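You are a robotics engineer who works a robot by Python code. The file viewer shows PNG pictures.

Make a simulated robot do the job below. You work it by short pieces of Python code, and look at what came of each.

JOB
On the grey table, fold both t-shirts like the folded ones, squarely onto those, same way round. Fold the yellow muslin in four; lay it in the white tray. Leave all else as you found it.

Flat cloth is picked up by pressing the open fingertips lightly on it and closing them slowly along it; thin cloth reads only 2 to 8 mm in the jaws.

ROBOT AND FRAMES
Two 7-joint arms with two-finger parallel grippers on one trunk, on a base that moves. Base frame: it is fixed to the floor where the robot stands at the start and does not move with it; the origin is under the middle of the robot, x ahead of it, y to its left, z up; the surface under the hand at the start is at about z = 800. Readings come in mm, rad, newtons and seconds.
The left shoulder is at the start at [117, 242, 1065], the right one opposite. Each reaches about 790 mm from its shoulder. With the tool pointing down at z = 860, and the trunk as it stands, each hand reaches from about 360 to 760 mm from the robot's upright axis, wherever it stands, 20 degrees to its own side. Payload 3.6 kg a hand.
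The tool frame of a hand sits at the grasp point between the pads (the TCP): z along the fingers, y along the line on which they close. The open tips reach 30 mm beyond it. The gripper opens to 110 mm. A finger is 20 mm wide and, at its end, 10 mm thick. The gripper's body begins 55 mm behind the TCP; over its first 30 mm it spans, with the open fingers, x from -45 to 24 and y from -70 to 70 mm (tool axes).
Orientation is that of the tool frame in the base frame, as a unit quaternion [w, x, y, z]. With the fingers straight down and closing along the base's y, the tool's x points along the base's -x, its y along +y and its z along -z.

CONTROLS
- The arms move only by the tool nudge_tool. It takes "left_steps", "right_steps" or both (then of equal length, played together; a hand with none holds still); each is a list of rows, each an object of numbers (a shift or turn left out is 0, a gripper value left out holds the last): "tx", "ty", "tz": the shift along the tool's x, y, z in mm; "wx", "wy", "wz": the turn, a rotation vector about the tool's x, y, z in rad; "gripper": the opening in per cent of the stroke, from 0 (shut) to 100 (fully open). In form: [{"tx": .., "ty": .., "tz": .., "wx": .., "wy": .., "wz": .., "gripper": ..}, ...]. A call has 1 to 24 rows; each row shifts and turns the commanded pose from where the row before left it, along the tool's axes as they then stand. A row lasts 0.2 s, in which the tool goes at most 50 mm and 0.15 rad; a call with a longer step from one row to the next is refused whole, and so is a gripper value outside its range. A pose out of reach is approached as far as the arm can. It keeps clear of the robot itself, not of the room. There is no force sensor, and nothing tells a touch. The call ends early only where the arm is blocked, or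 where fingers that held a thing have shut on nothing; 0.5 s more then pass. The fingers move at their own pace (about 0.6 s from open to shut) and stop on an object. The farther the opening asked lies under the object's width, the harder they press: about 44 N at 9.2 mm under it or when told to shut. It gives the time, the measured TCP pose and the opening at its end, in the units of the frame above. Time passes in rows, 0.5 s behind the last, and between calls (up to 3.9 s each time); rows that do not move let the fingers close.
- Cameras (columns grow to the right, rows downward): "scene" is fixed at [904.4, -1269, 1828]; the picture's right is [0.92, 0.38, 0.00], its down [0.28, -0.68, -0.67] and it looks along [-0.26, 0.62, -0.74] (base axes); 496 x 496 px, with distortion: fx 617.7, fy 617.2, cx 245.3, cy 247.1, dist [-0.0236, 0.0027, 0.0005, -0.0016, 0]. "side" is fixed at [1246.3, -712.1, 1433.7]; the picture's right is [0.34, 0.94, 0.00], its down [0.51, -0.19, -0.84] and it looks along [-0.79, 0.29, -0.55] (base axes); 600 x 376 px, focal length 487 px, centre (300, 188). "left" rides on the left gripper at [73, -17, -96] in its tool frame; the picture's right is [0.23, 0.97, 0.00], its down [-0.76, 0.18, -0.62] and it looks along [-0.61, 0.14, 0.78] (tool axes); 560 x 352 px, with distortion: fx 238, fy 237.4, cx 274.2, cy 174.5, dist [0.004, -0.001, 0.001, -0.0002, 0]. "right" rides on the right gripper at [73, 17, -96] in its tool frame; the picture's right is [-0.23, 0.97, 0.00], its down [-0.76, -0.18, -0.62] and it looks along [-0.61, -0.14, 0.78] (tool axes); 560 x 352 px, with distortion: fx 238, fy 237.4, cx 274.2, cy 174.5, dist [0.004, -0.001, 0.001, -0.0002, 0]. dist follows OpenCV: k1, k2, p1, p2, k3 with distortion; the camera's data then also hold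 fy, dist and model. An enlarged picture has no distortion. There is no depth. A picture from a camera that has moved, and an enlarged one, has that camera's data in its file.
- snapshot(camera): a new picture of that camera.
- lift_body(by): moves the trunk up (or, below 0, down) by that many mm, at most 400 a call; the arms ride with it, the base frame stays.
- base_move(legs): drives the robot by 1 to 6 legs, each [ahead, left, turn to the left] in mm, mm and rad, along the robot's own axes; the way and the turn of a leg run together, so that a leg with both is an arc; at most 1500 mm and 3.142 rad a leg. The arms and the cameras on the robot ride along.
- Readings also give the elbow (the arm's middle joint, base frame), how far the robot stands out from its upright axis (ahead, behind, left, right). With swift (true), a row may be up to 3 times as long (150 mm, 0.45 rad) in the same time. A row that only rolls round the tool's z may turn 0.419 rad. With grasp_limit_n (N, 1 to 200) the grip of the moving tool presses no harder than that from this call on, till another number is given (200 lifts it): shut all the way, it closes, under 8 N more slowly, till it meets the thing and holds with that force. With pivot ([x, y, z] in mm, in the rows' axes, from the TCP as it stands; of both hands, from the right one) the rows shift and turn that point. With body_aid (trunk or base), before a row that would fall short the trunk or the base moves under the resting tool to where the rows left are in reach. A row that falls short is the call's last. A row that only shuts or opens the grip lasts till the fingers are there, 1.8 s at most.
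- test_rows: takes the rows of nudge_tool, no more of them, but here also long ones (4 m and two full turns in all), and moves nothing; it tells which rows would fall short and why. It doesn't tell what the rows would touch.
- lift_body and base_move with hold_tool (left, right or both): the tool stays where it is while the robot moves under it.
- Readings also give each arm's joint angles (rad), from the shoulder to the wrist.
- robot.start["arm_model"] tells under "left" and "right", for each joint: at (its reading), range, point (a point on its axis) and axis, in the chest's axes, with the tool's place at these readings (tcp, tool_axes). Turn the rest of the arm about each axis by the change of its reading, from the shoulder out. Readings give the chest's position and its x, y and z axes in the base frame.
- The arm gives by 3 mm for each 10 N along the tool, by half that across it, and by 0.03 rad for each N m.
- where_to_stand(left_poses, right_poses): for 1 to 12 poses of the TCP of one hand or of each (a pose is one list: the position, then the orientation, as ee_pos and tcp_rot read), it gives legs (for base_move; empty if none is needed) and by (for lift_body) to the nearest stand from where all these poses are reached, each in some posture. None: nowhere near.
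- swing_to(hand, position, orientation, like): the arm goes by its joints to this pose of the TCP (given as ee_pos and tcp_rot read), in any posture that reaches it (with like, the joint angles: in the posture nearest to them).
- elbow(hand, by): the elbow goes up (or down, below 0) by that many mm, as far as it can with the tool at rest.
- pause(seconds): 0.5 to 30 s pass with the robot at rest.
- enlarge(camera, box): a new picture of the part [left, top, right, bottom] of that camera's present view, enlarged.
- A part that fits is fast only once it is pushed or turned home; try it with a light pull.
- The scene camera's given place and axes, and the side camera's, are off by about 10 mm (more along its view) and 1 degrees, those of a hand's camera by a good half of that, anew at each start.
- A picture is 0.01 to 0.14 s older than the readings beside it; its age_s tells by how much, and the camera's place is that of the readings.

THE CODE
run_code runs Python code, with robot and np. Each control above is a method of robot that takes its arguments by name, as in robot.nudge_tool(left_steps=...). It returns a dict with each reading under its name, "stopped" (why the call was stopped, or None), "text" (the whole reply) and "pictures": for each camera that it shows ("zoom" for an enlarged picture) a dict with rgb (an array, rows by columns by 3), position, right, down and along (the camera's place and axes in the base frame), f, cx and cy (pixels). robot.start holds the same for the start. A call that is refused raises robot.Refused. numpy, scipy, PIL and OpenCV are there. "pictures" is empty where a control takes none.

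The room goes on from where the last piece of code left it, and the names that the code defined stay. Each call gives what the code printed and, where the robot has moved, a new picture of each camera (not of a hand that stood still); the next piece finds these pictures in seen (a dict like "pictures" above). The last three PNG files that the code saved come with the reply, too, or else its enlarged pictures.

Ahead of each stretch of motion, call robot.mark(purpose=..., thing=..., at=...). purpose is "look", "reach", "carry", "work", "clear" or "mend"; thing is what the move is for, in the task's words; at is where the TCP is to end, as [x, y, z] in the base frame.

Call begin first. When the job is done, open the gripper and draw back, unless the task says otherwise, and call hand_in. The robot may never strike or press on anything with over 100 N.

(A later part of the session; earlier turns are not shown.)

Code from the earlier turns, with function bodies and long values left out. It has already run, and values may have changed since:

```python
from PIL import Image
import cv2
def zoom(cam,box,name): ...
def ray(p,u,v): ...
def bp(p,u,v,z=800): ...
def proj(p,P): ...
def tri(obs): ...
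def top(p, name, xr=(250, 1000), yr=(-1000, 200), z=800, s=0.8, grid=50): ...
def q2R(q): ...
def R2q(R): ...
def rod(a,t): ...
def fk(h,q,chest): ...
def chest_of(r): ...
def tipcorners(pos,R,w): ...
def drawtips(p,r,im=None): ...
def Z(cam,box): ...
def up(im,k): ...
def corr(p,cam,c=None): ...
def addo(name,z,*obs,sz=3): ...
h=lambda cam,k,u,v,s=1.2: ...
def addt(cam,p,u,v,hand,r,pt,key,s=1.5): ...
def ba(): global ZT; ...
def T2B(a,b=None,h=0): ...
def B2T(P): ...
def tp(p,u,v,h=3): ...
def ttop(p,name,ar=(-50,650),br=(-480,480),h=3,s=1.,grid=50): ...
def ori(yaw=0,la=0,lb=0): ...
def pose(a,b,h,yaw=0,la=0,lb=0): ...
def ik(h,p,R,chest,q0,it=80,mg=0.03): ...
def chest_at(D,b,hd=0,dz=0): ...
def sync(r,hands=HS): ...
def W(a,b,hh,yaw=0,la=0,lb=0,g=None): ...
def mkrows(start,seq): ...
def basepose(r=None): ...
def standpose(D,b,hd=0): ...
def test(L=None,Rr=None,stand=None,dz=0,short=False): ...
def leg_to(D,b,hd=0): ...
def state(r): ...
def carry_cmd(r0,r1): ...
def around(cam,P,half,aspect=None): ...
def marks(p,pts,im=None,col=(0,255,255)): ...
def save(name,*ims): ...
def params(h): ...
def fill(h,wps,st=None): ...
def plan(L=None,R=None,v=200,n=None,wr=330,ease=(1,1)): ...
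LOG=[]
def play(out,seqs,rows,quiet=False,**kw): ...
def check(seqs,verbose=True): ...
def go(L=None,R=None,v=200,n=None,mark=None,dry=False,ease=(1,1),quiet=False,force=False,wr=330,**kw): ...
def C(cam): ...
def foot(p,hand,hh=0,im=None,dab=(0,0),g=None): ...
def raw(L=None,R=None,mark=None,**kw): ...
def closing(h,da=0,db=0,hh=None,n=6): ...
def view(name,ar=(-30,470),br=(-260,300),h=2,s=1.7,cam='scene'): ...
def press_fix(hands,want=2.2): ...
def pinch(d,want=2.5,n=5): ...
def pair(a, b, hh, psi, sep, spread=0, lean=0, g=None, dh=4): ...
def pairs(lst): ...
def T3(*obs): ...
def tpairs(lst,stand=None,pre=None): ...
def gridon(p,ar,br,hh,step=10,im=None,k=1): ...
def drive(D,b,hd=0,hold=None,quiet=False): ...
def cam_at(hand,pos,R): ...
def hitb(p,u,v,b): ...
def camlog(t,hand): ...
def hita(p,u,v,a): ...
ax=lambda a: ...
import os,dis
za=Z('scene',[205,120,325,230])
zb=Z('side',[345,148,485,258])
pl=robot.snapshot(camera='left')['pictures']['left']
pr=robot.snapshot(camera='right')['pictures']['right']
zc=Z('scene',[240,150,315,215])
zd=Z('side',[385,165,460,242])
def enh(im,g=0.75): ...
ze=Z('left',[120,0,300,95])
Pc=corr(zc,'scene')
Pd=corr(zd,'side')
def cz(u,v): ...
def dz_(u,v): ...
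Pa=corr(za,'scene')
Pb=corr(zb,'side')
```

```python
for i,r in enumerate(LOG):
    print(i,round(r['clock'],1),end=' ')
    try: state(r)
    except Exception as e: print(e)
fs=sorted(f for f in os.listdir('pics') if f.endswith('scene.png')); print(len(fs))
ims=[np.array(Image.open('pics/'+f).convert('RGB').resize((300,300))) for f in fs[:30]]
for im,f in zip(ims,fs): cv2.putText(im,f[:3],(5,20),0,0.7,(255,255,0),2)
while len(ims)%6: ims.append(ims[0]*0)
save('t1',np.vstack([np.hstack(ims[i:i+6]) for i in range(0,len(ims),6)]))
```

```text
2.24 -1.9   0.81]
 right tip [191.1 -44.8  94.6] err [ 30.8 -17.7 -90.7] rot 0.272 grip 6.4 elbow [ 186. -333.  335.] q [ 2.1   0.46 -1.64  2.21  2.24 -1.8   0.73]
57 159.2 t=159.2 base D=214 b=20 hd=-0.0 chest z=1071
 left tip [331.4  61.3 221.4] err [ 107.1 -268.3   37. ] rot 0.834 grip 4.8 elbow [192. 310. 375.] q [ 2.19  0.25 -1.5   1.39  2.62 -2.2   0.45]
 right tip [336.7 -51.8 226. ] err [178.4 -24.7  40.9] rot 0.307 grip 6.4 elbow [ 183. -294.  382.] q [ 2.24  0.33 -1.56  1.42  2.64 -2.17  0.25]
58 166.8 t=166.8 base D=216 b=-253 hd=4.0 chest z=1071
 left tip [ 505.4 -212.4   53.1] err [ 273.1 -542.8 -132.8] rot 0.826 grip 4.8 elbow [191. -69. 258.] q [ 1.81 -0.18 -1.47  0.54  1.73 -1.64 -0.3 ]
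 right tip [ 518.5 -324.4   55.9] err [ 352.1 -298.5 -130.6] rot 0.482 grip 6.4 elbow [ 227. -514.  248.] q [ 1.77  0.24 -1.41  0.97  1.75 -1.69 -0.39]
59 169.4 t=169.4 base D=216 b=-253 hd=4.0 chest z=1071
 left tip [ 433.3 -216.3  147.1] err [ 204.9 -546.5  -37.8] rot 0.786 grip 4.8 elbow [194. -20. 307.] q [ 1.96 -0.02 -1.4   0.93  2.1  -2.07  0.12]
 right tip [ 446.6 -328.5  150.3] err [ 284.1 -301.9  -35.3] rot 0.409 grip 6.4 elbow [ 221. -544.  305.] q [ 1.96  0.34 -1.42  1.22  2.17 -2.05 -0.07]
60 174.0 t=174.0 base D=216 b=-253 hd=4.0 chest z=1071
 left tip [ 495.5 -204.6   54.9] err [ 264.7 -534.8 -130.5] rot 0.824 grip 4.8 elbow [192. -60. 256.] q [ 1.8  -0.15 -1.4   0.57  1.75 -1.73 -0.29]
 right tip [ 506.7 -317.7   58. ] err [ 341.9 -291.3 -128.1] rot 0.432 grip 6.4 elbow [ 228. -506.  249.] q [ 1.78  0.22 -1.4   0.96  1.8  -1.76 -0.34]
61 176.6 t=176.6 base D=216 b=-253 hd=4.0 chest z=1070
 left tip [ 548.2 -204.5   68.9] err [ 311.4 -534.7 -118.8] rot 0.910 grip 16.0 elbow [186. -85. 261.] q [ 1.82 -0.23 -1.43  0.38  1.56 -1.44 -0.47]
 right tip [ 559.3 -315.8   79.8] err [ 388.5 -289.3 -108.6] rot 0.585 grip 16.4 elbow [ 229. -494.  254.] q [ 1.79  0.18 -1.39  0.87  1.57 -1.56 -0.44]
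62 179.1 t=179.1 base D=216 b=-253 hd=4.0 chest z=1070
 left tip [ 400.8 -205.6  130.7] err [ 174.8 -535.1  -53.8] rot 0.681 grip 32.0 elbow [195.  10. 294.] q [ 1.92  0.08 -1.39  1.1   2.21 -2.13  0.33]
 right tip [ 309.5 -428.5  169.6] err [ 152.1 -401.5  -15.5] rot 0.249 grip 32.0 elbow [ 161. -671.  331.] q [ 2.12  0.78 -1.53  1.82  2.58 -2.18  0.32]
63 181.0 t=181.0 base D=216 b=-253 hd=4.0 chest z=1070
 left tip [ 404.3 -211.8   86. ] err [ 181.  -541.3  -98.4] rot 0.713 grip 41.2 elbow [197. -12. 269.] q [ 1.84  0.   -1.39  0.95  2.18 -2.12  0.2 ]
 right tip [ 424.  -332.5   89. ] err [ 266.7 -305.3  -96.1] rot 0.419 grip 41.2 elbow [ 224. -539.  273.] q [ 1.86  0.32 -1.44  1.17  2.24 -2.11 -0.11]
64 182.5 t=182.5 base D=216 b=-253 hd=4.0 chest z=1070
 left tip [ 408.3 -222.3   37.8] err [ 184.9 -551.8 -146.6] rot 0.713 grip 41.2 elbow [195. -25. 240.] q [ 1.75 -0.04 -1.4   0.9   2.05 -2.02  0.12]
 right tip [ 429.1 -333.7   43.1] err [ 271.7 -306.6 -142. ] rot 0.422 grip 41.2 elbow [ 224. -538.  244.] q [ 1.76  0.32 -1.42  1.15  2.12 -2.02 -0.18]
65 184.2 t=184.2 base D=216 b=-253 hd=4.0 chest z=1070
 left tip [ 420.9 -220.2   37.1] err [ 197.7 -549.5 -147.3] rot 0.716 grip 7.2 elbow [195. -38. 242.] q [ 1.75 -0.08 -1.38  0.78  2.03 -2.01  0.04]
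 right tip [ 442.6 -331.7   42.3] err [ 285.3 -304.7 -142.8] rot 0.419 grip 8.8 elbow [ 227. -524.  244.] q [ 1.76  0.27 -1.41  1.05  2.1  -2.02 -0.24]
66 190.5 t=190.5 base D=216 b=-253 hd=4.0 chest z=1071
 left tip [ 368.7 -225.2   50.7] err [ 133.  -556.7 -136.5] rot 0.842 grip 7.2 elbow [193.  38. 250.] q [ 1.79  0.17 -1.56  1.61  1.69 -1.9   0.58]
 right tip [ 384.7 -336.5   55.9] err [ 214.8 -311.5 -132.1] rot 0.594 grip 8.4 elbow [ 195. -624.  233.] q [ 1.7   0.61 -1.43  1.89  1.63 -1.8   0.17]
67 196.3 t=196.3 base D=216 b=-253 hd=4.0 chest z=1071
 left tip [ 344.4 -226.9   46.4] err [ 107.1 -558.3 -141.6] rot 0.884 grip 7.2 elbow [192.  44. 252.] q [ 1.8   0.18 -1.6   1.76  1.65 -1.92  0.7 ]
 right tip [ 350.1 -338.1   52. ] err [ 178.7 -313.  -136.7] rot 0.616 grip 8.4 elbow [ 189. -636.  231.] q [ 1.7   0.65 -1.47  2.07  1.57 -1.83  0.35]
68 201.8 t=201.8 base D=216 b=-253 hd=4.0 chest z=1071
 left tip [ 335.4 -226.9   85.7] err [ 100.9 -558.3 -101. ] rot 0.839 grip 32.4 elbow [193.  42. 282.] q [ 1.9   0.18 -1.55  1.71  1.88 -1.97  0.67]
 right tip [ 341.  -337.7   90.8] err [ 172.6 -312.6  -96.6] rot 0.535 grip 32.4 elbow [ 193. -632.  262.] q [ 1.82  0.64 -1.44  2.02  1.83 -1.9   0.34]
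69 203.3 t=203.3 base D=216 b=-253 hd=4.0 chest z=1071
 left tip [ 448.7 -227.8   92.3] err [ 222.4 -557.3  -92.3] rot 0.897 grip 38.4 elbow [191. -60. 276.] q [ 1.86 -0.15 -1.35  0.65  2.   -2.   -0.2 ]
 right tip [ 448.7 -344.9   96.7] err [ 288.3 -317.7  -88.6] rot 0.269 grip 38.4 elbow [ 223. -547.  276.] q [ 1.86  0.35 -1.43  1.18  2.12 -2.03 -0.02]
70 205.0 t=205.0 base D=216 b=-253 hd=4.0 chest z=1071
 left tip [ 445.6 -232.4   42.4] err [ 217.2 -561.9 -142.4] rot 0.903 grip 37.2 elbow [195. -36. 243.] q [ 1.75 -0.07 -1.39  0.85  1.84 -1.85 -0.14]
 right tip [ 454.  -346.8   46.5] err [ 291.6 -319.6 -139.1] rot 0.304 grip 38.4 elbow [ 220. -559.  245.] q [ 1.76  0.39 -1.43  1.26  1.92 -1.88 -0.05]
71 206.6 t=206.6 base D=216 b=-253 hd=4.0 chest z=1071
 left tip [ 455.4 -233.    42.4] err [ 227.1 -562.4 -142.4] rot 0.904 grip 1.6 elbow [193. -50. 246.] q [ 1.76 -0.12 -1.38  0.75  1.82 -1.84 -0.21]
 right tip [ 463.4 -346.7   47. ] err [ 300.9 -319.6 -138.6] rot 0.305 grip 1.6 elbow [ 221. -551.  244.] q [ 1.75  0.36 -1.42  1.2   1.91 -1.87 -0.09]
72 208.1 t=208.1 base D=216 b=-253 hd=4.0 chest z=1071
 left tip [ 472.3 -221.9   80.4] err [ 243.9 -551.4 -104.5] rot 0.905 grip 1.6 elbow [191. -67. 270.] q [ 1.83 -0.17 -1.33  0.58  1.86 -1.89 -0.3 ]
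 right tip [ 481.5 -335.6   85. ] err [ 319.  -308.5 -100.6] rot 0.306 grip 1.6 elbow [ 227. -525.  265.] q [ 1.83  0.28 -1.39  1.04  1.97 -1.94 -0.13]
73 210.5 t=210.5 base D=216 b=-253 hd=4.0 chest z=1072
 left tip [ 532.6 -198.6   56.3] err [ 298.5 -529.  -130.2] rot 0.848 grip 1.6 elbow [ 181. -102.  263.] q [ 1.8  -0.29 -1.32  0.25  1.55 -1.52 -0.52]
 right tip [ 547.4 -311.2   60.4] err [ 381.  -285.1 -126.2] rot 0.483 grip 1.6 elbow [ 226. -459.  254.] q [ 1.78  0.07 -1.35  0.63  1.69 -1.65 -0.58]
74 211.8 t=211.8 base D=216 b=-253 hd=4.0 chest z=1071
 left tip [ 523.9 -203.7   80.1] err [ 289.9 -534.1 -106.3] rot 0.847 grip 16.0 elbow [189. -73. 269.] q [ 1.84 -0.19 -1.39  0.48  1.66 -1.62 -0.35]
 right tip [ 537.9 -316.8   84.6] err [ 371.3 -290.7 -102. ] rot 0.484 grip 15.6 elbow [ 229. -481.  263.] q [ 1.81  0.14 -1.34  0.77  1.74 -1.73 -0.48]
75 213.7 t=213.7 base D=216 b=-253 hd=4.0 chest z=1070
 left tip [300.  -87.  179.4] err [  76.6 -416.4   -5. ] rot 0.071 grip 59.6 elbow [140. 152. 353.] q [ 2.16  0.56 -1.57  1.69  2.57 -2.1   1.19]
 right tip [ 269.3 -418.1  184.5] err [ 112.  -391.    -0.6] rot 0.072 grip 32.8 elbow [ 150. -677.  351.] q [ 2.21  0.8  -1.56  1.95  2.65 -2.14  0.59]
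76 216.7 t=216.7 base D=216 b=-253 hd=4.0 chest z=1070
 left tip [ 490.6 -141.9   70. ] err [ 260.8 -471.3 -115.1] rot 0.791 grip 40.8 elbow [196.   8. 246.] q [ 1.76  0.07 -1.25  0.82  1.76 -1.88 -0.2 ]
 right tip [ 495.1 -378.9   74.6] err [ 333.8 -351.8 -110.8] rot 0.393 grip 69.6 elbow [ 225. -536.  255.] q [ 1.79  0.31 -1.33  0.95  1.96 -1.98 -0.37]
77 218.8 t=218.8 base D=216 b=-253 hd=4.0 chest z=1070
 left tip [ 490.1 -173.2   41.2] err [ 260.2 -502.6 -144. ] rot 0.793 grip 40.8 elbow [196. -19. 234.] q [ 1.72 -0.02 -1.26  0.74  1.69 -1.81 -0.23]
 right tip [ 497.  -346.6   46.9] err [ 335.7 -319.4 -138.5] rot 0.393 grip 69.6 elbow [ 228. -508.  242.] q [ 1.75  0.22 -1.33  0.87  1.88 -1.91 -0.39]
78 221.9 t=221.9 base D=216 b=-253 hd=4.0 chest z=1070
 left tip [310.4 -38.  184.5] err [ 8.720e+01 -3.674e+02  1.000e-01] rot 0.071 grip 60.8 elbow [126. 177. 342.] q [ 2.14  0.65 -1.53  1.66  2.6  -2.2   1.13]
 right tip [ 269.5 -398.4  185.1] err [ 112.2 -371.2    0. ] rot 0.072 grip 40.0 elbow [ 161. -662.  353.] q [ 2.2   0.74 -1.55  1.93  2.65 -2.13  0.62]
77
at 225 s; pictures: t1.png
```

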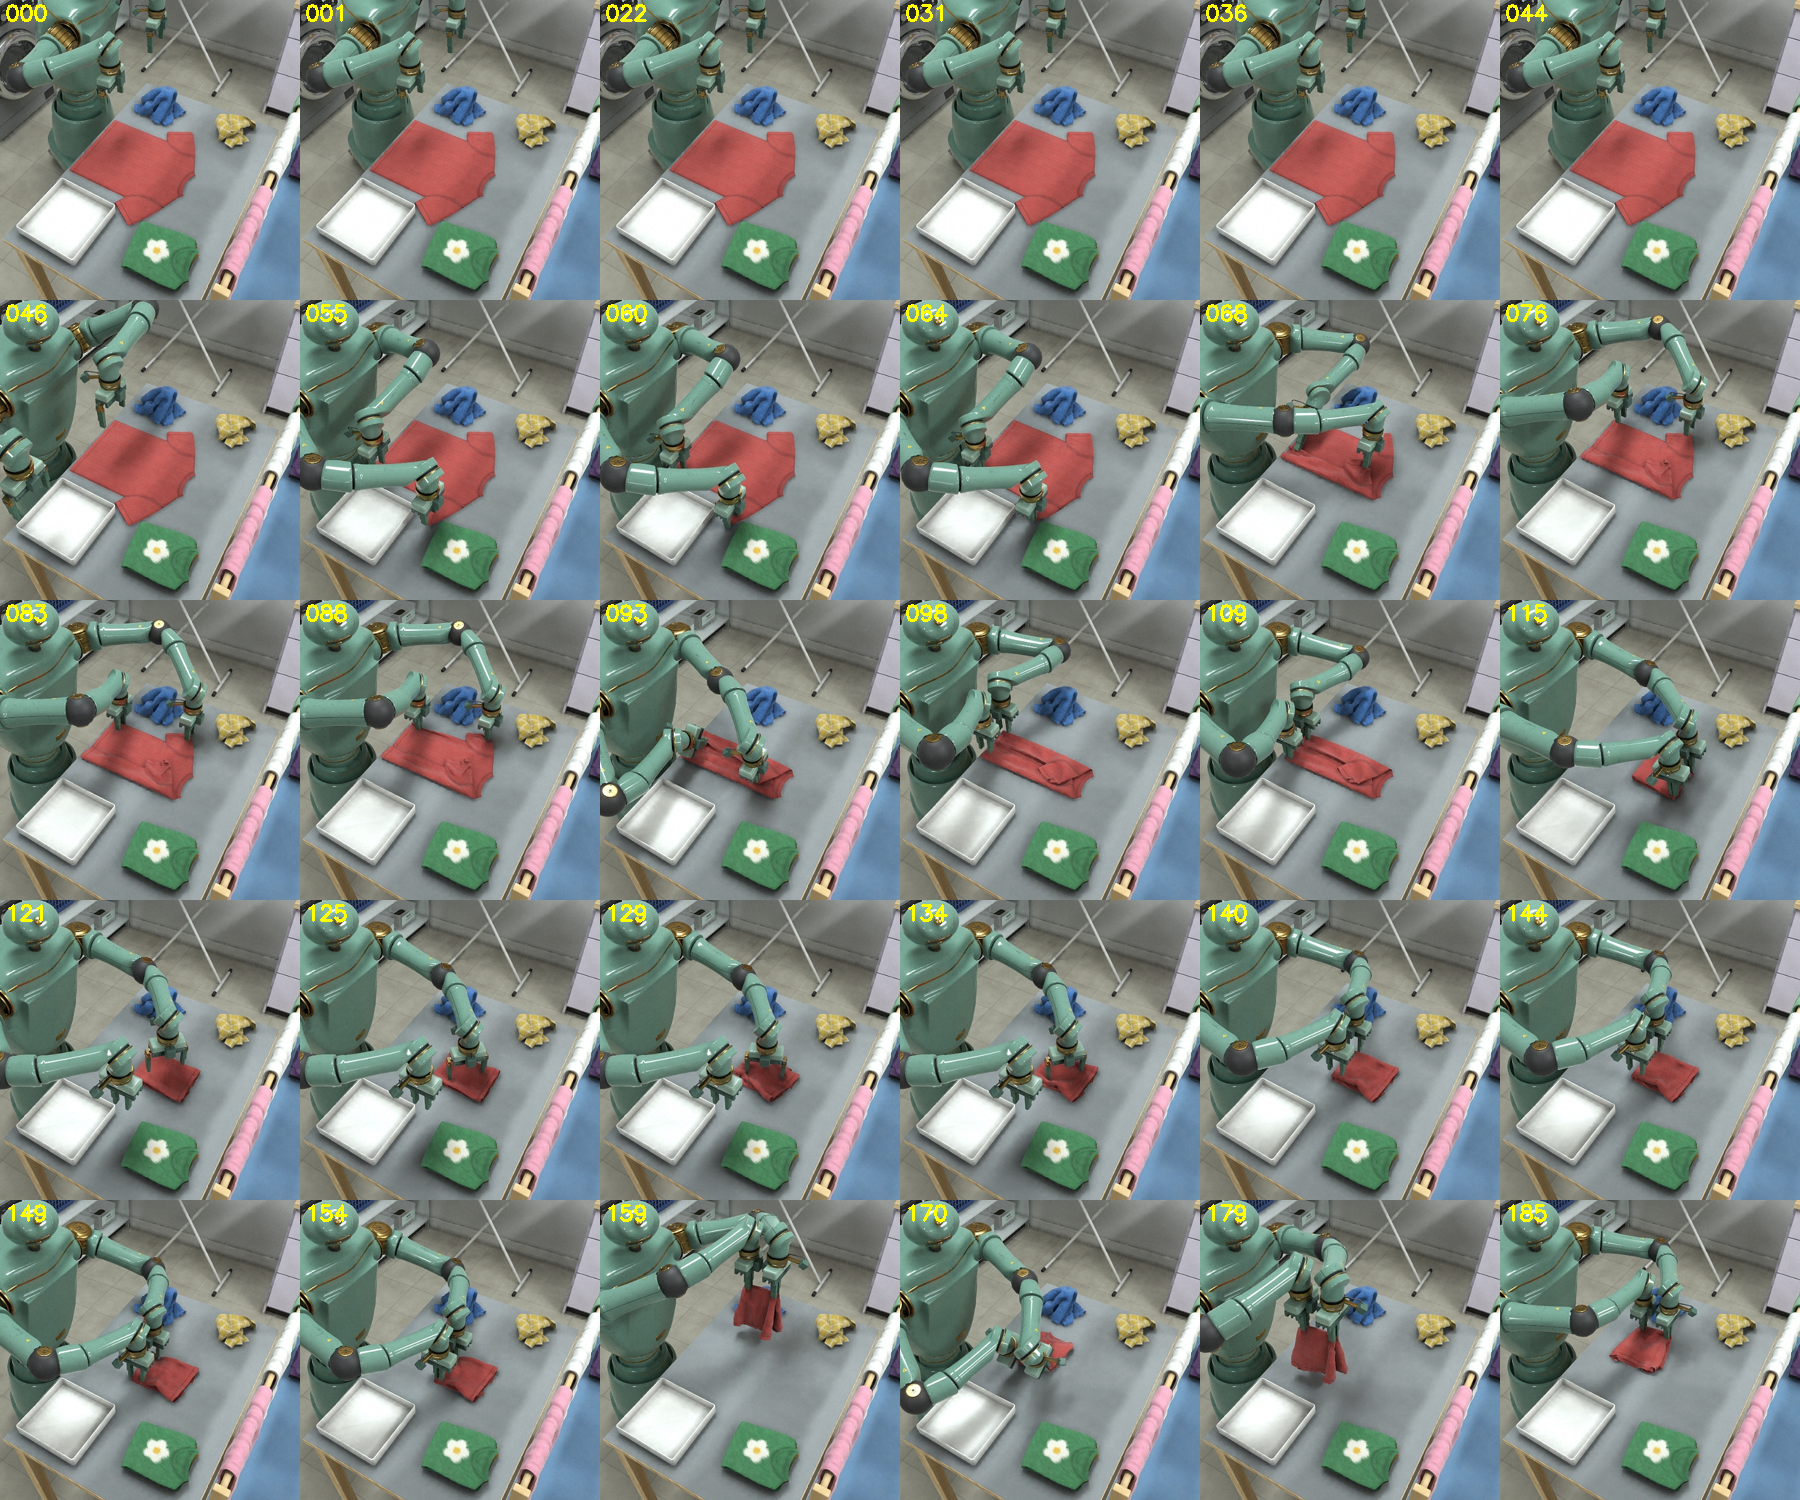

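```python
zf=Z('scene',[215,145,270,200]); zg=Z('side',[362,165,425,225]); zh=Z('right',[300,170,440,250])
save('z1',up(enh(zf['rgb']),1.8),up(enh(zg['rgb']),1.6))
save('z3',up(enh(zh['rgb']),2))
```

```text
at 225 s; pictures: z1.png, z3.png
```

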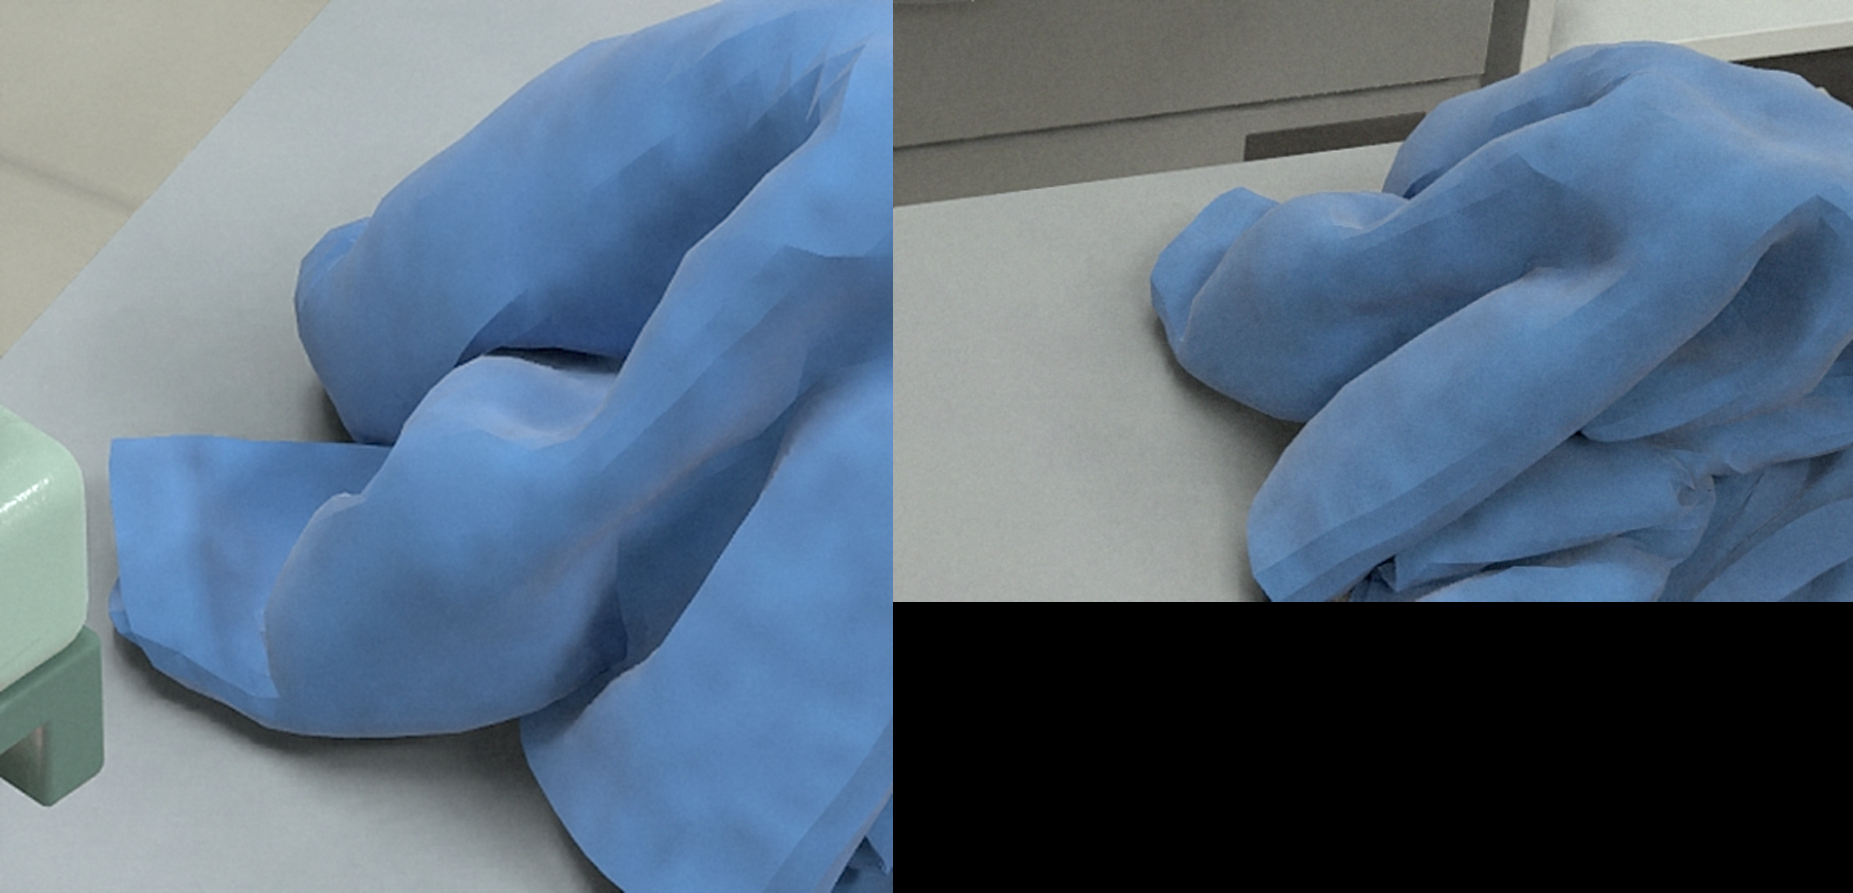

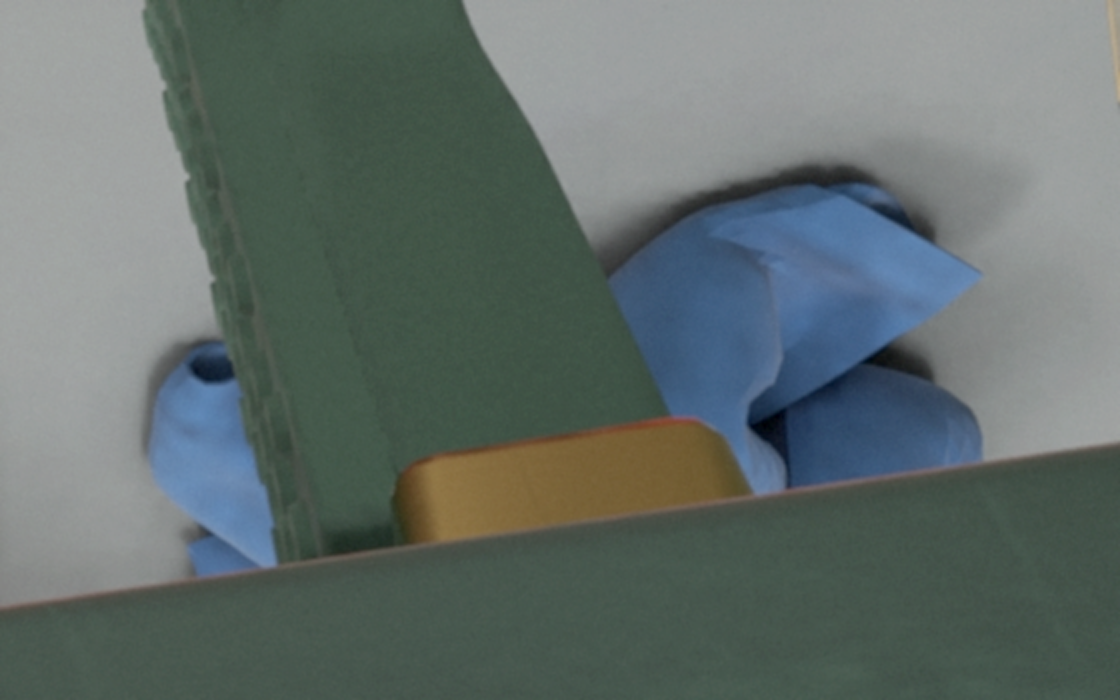

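```python
print(tp(Pc,100/2,600/2,10),tp(Pc,150/2,700/2,5),tp(Pc,250/2,790/2,1),tp(Pc,420/2,590/2,40))
Lw=[(150,375,205,-65,0,0,50),(70,400,200,-90,0,0,40)]
Rw=[(158,90,165,120,0,5,38),(158,205,85,168,0,14,36)]
go(L=Lw,R=Rw,dry=True)
```

```text
[121.8 254.5  10. ] [140.4 240.2   5. ] [165.9 232.1   1. ] [186.3 256.8  40. ]
test: 16 rows; every row is in reach
at 225 s; pictures: scene, side
```

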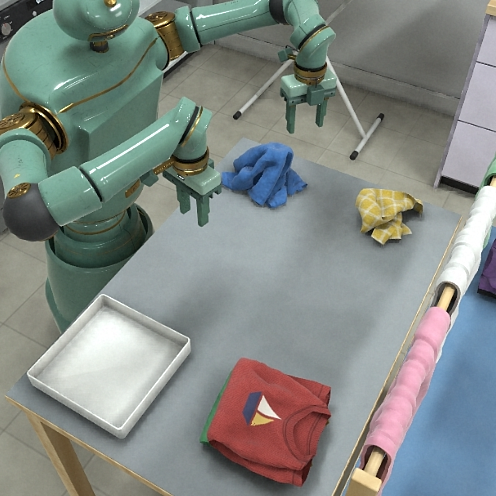

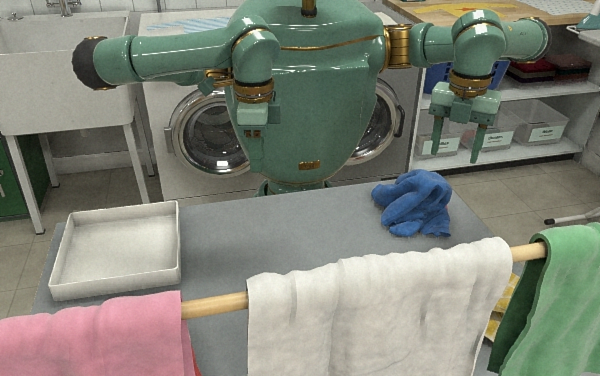

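```python
r=go(L=Lw,R=Rw,mark=('reach','blue t-shirt hem corners','right'))
pl=r['pictures']['left'] if 'left' in r['pictures'] else robot.snapshot(camera='left')['pictures']['left']
pr=robot.snapshot(camera='right')['pictures']['right']
save('z2',up(enh(pl['rgb']),1.75),up(enh(pr['rgb']),1.75))
```

```text
16 rows
t=228.6 base D=318 b=153 hd=-0.3 chest z=1070
 left tip [ 69.9 400.6 199.8] err [-0.3  0.7 -0.2] rot 0.006 grip 41.6 elbow [-47. 655. 342.] q [ 2.3   1.09 -1.48  2.26  2.86 -2.26  0.48]
 right tip [157.2 205.7  85. ] err [-0.8  0.9 -0. ] rot 0.006 grip 37.2 elbow [ 100. -106.  184.] q [ 1.54  0.13 -1.12  1.72  2.12 -2.21 -0.68]
at 229 s; pictures: scene, right, left, side, z2.png
```

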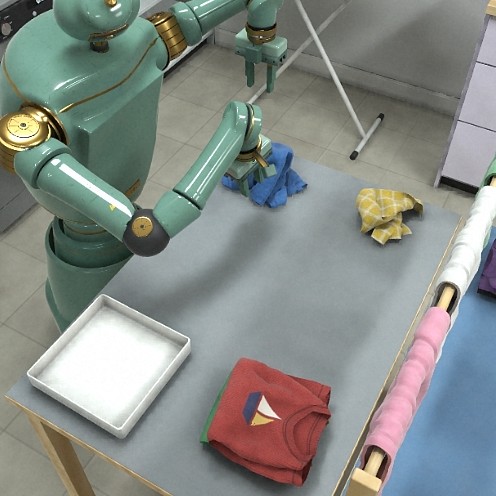

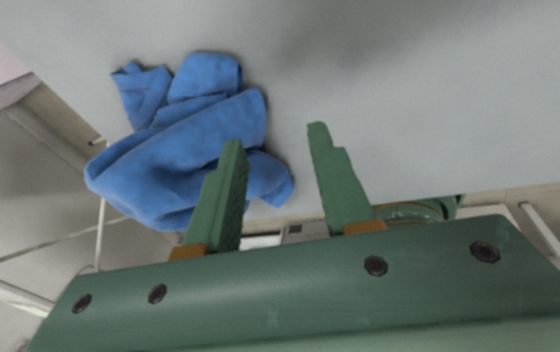

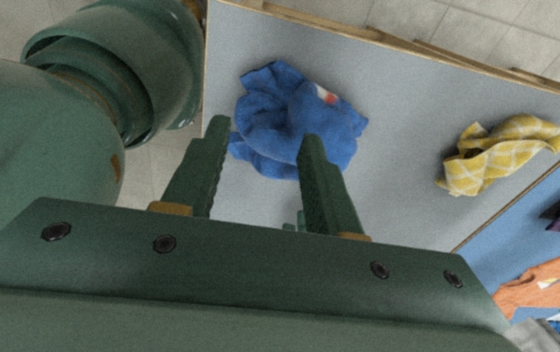

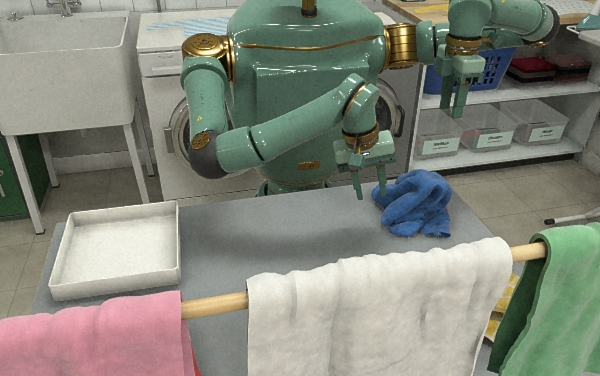

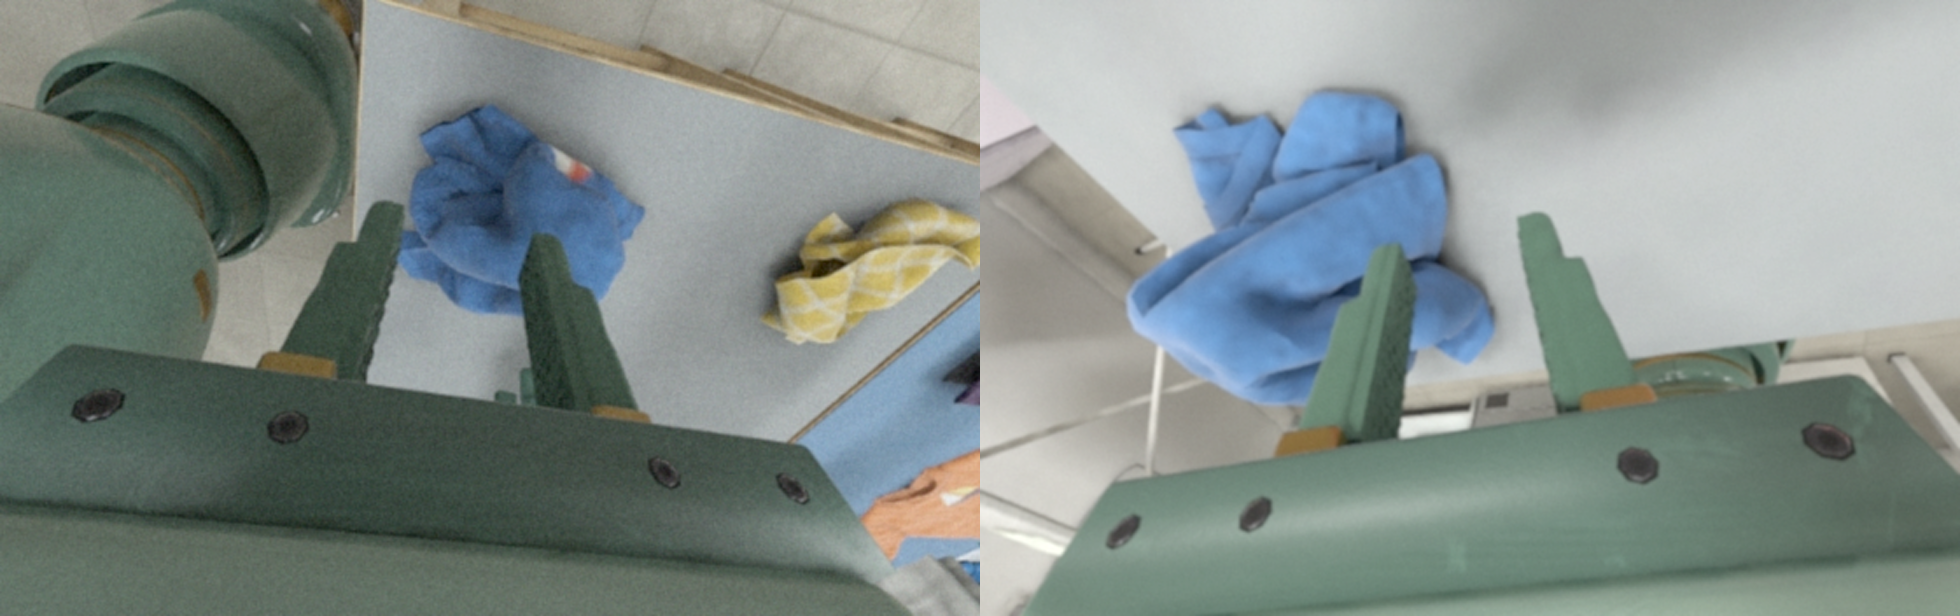

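```python
zi=Z('left',[210,45,385,190]); zj=Z('right',[130,30,310,190])
save('z1',up(enh(zi['rgb'],0.65),3))
save('z3',up(enh(zj['rgb'],0.9),3))
```

```text
at 229 s; pictures: z1.png, z3.png
```

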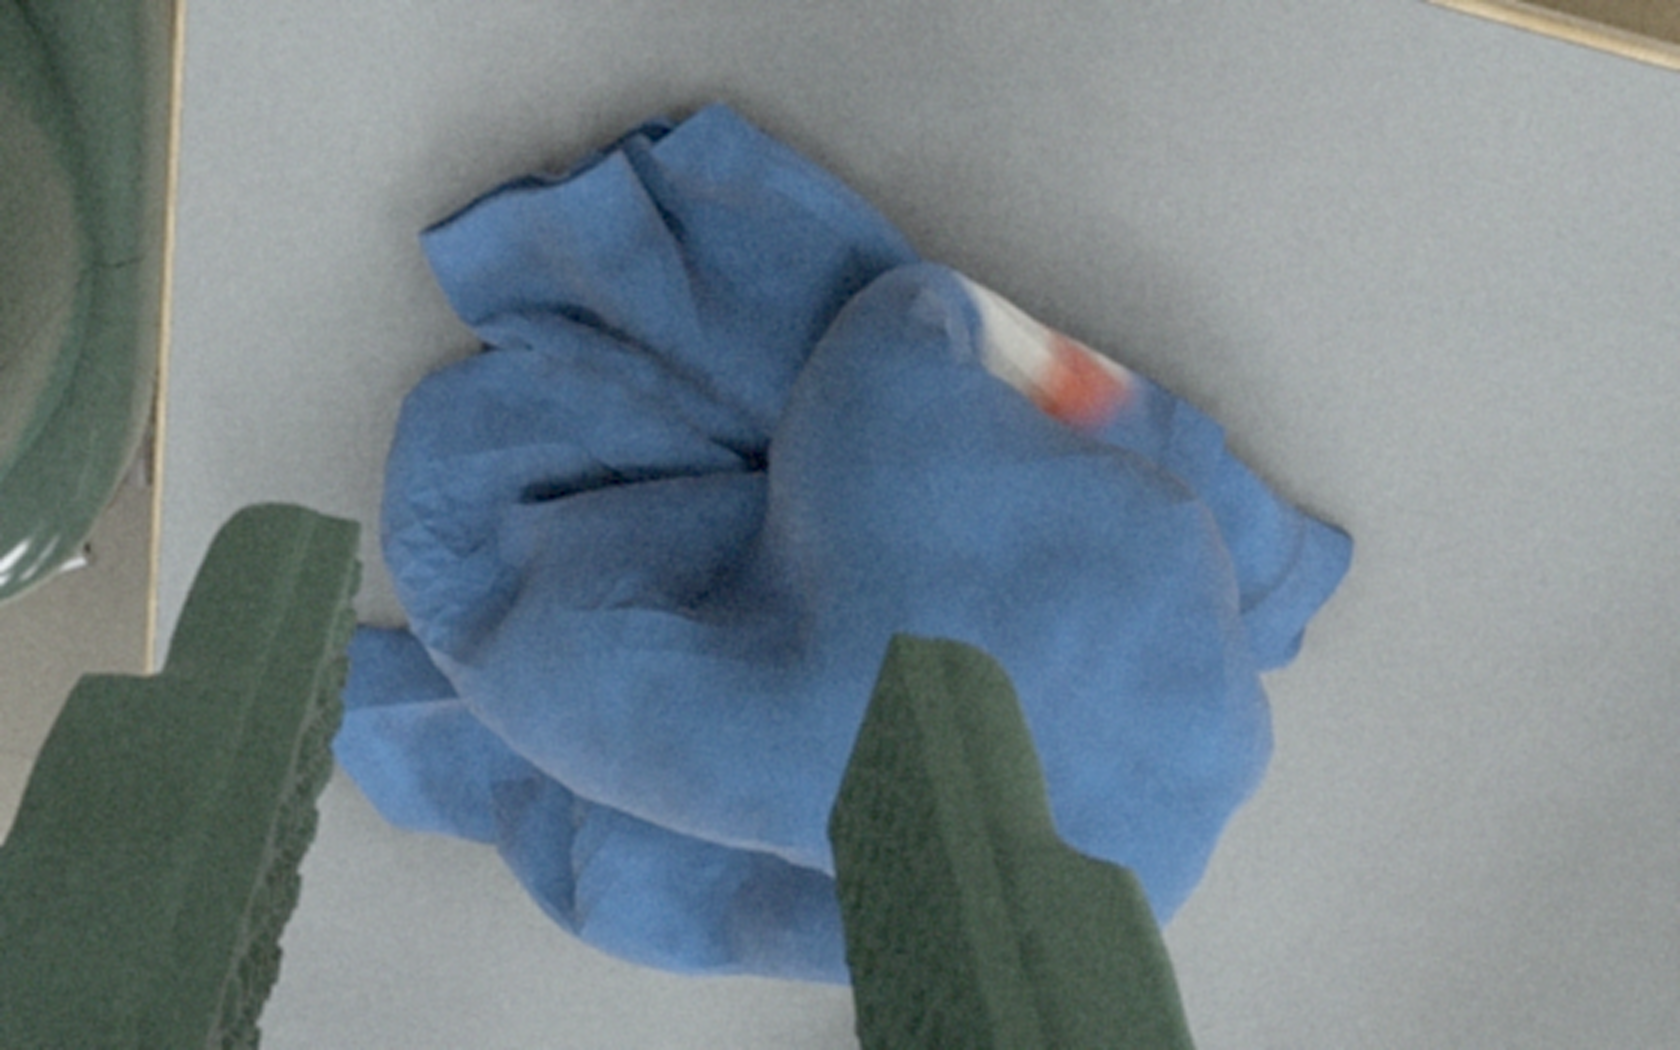

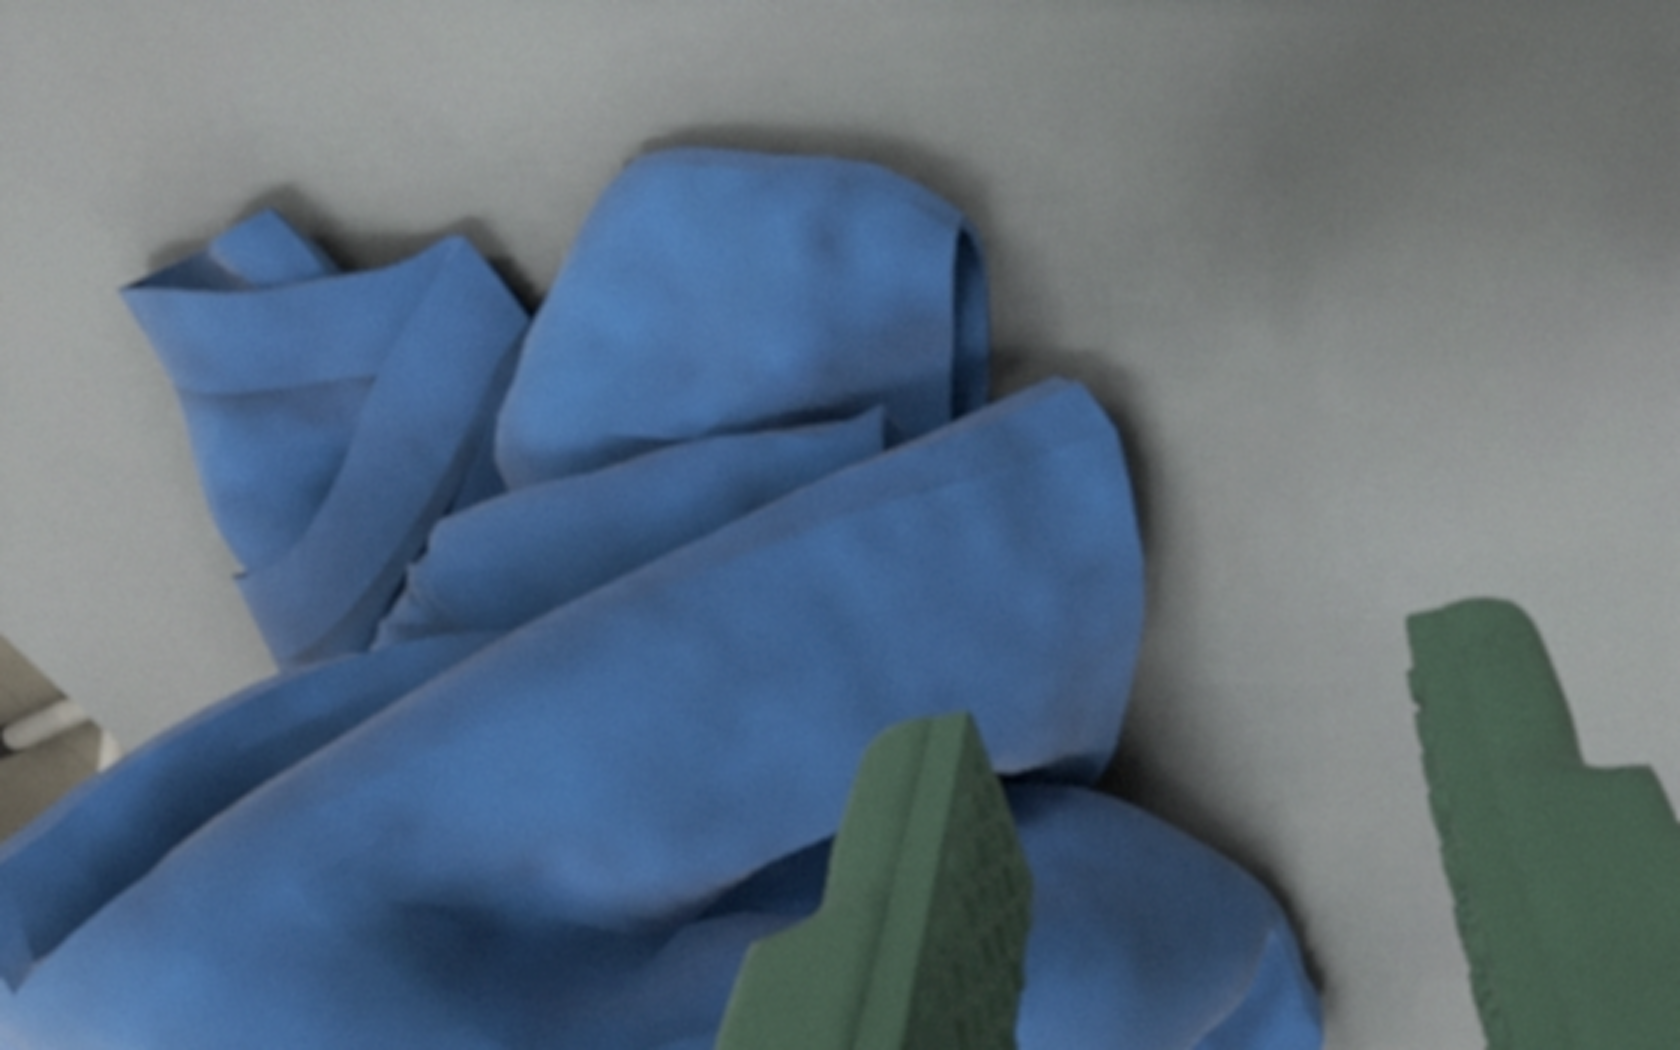

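```python
Pj=corr(zj,'right'); Pi=corr(zi,'left'); Pf=corr(zf,'scene')
for nm,(u,v) in dict(c1=(1060,378),h1=(1118,428),h2=(1143,590),h3=(1115,760),cuff=(962,215)).items(): print(nm,tp(Pj,u/3,v/3,1))
print(T3((Pj,1060/3,378/3),cz(302,796),dz_(1268,692)))
print(T3((Pj,882/3,408/3),cz(390,708),dz_(1382,660)))
print('seam c2',[tp(Pf,u/1.8,v/1.8,hh) for u,v,hh in [(110,437,14),(390,445,10),(125,590,8),(110,600,2),(270,725,2),(340,495,35),(270,610,20)]])
print('sleeveR',[tp(Pi,u/3,v/3,5) for u,v in [(420,235),(718,103),(340,750),(360,628),(410,628)]])
print(T3((Pf,340/1.8,495/1.8),(corr(zg,'side'),(1225-893)/1.6,255/1.6)))
```

```text
c1 [169.  245.2   1. ]
h1 [160.  240.9   1. ]
h2 [136.6 248.9   1. ]
h3 [110.1 267.6   1. ]
cuff [192.  246.9   1. ]
(array([169., 243.,  -6.]), [[8.1, -8.2], [-4.6, -5.5], [8.3, -1.1]])
(array([177., 262.,   6.]), [[10.1, -9.8], [-3.2, -6.8], [8.7, -2.6]])
seam c2 [array([ 34.4, 278.1,  14. ]), array([ 70.6, 302.1,  10. ]), array([ 51.1, 254.5,   8. ]), array([ 46.7, 257.1,   2. ]), array([ 82.4, 244.7,   2. ]), array([ 84.2, 263.2,  35. ]), array([ 79.6, 250. ,  20. ])]
sleeveR [array([ 39.5, 367.9,   5. ]), array([ 85.8, 401. ,   5. ]), array([ 37.8, 256.3,   5. ]), array([ 38.5, 287.1,   5. ]), array([ 48.5, 289.4,   5. ])]
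(array([ 90., 252.,  40.]), [[-1.1, 17.6], [7.1, -11.2]])
at 229 s; pictures: none, as the robot has not moved
```

```python
zk=Z('side',[378,212,408,240]); Pk=corr(zk,'side')
im=up(enh(zk['rgb'],0.6),2.2)
g=gridon(Pk,(130,210),(220,280),0,step=10,im=im.copy(),k=2.2)
save('z1',g if g is not None else im)
zl=Z('right',[215,65,285,135]); Pl=corr(zl,'right')
im=up(enh(zl['rgb'],0.8),2.6)
g=gridon(Pl,(110,210),(220,290),0,step=10,im=im.copy(),k=2.6)
save('z3',g)
```

```text
at 229 s; pictures: z1.png, z3.png
```

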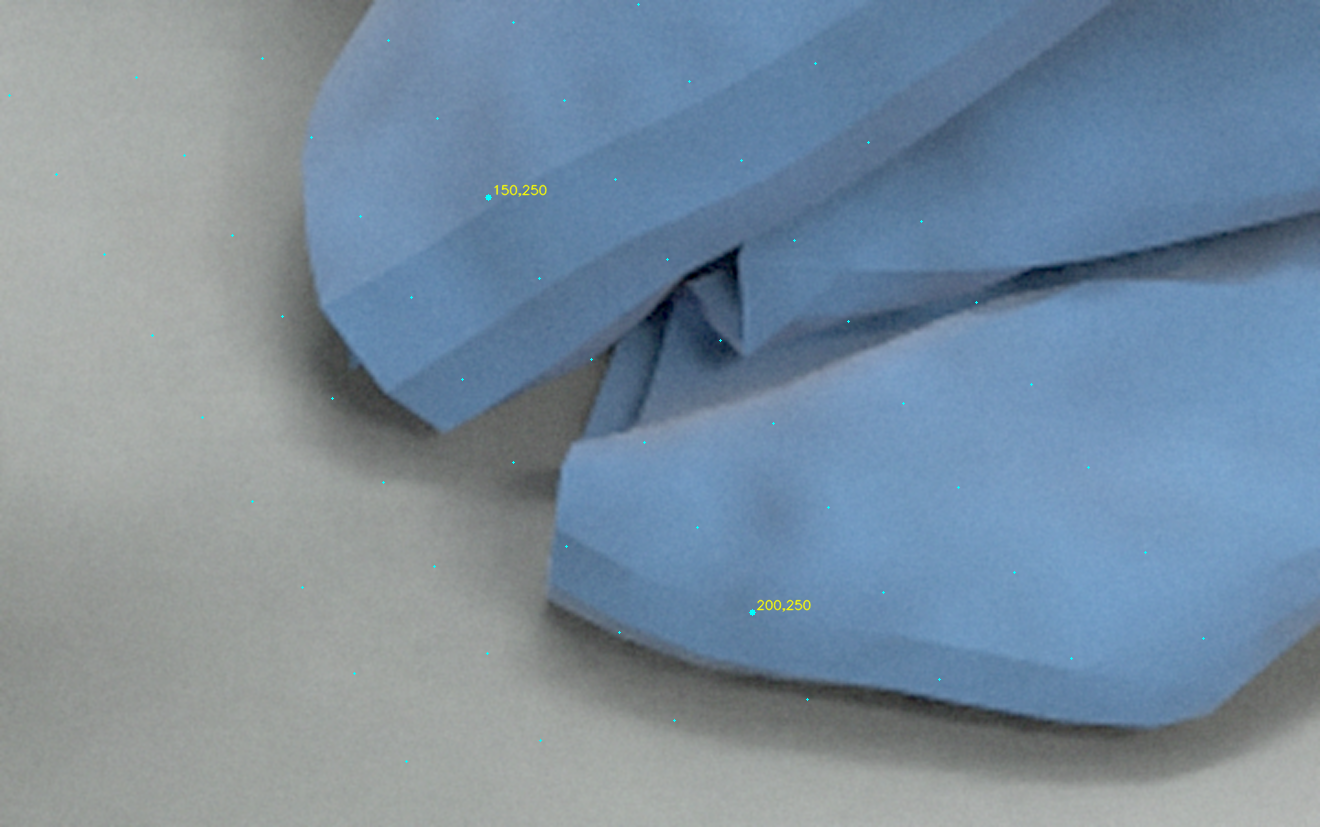

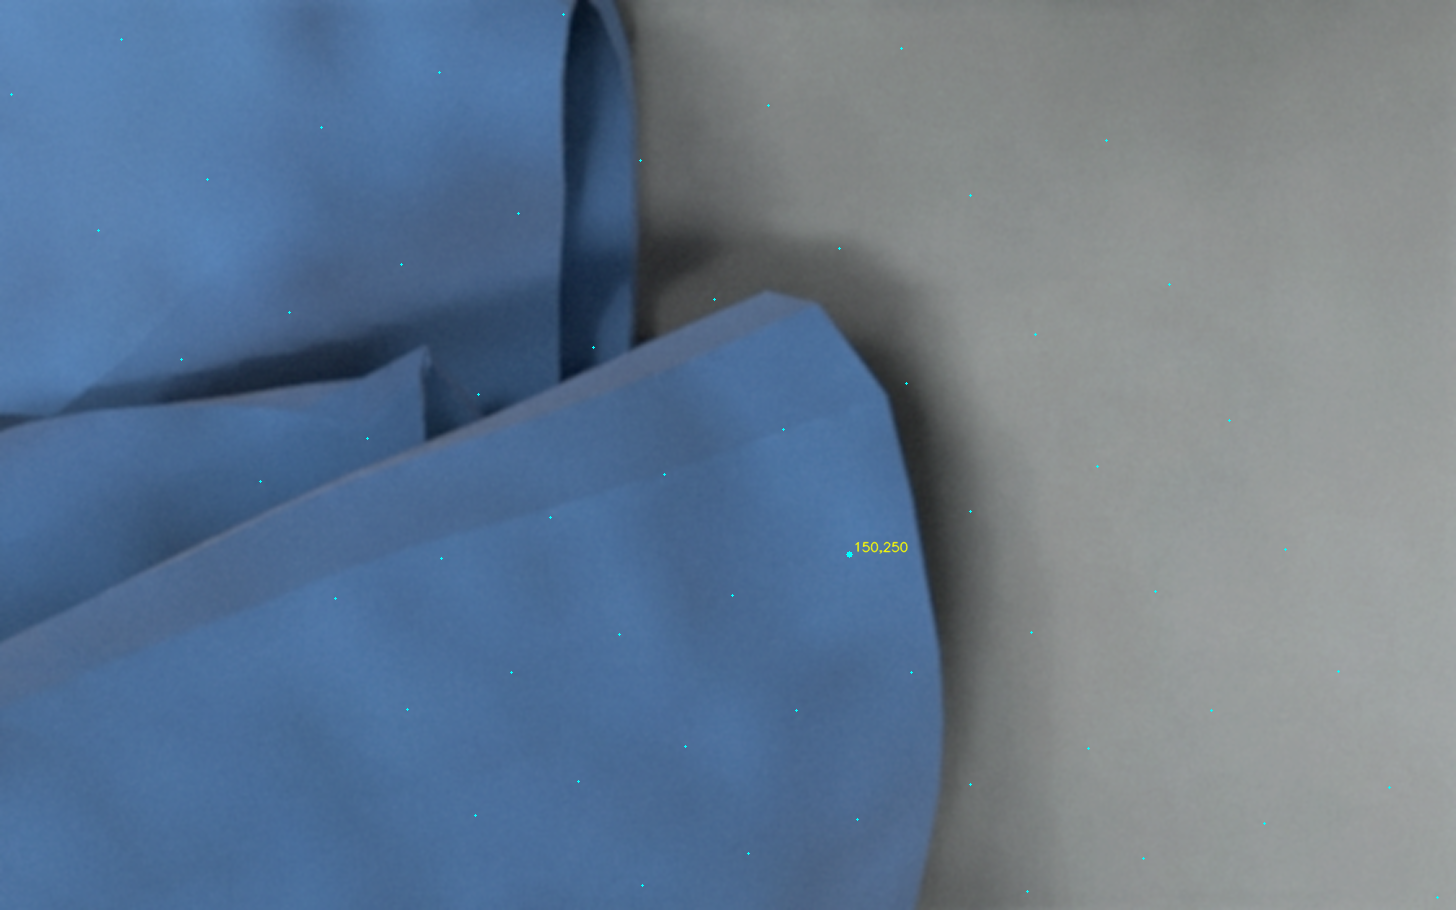

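```python
print(test([(60,340,150,-75,2,1,36),(45,275,60,-61,7,4,32),(48,268,1,-61,7,4,32)],[(149,250,30,163,2.5,8,36),(149,252,4,163,2.5,8,4),(215,185,40,163,2.5,8,4)]))
print(dis.dis(pinch))
```

```text
Traceback (most recent call last):
  File "code117", line 1, in <module>
    print(test([(60,340,150,-75,2,1,36),(45,275,60,-61,7,4,32),(48,268,1,-61,7,4,32)],[(149,250,30,163,2.5,8,36),(149,252,4,163,2.5,8,4),(215,185,40,163,2.5,8,4)]))
          ~~~~^^^^^^^^^^^^^^^^^^^^^^^^^^^^^^^^^^^^^^^^^^^^^^^^^^^^^^^^^^^^^^^^^^^^^^^^^^^^^^^^^^^^^^^^^^^^^^^^^^^^^^^^^^^^^^^^^^^^^^^^^^^^^^^^^^^^^^^^^^^^^^^^^^^^^
  File "code11", line 31, in test
    kw[h+'_steps']=mkrows(CMD[h],seq)
                   ~~~~~~^^^^^^^^^^^^
  File "code11", line 14, in mkrows
    for P,Rn,gn in seq:
        ^^^^^^^
ValueError: too many values to unpack (expected 3)
at 229 s; pictures: none, as the robot has not moved
```

```python
def tst(L=None,R=None,stand=None,**k):
    return test([W(*w) for w in L] if L else None,[W(*w) for w in R] if R else None,stand=stand,**k)
print(tst([(60,340,150,-75,2,1,36),(45,275,60,-61,7,4,32),(48,268,1,-61,7,4,32)],[(149,250,30,163,2.5,8,36),(215,185,40,163,2.5,8,4),(215,185,40,163,2.5,8,4)]))
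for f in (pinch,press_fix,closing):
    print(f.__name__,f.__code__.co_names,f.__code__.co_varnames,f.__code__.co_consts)
```

```text
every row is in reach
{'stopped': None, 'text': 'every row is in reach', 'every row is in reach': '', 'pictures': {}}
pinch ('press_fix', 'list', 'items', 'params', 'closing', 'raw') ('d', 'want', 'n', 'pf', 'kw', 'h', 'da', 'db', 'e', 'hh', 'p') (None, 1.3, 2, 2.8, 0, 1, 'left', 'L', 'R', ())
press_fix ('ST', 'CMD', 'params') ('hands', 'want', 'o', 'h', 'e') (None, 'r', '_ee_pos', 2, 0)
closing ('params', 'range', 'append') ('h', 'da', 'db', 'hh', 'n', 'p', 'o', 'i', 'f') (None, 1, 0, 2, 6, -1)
at 229 s; pictures: scene, side
```

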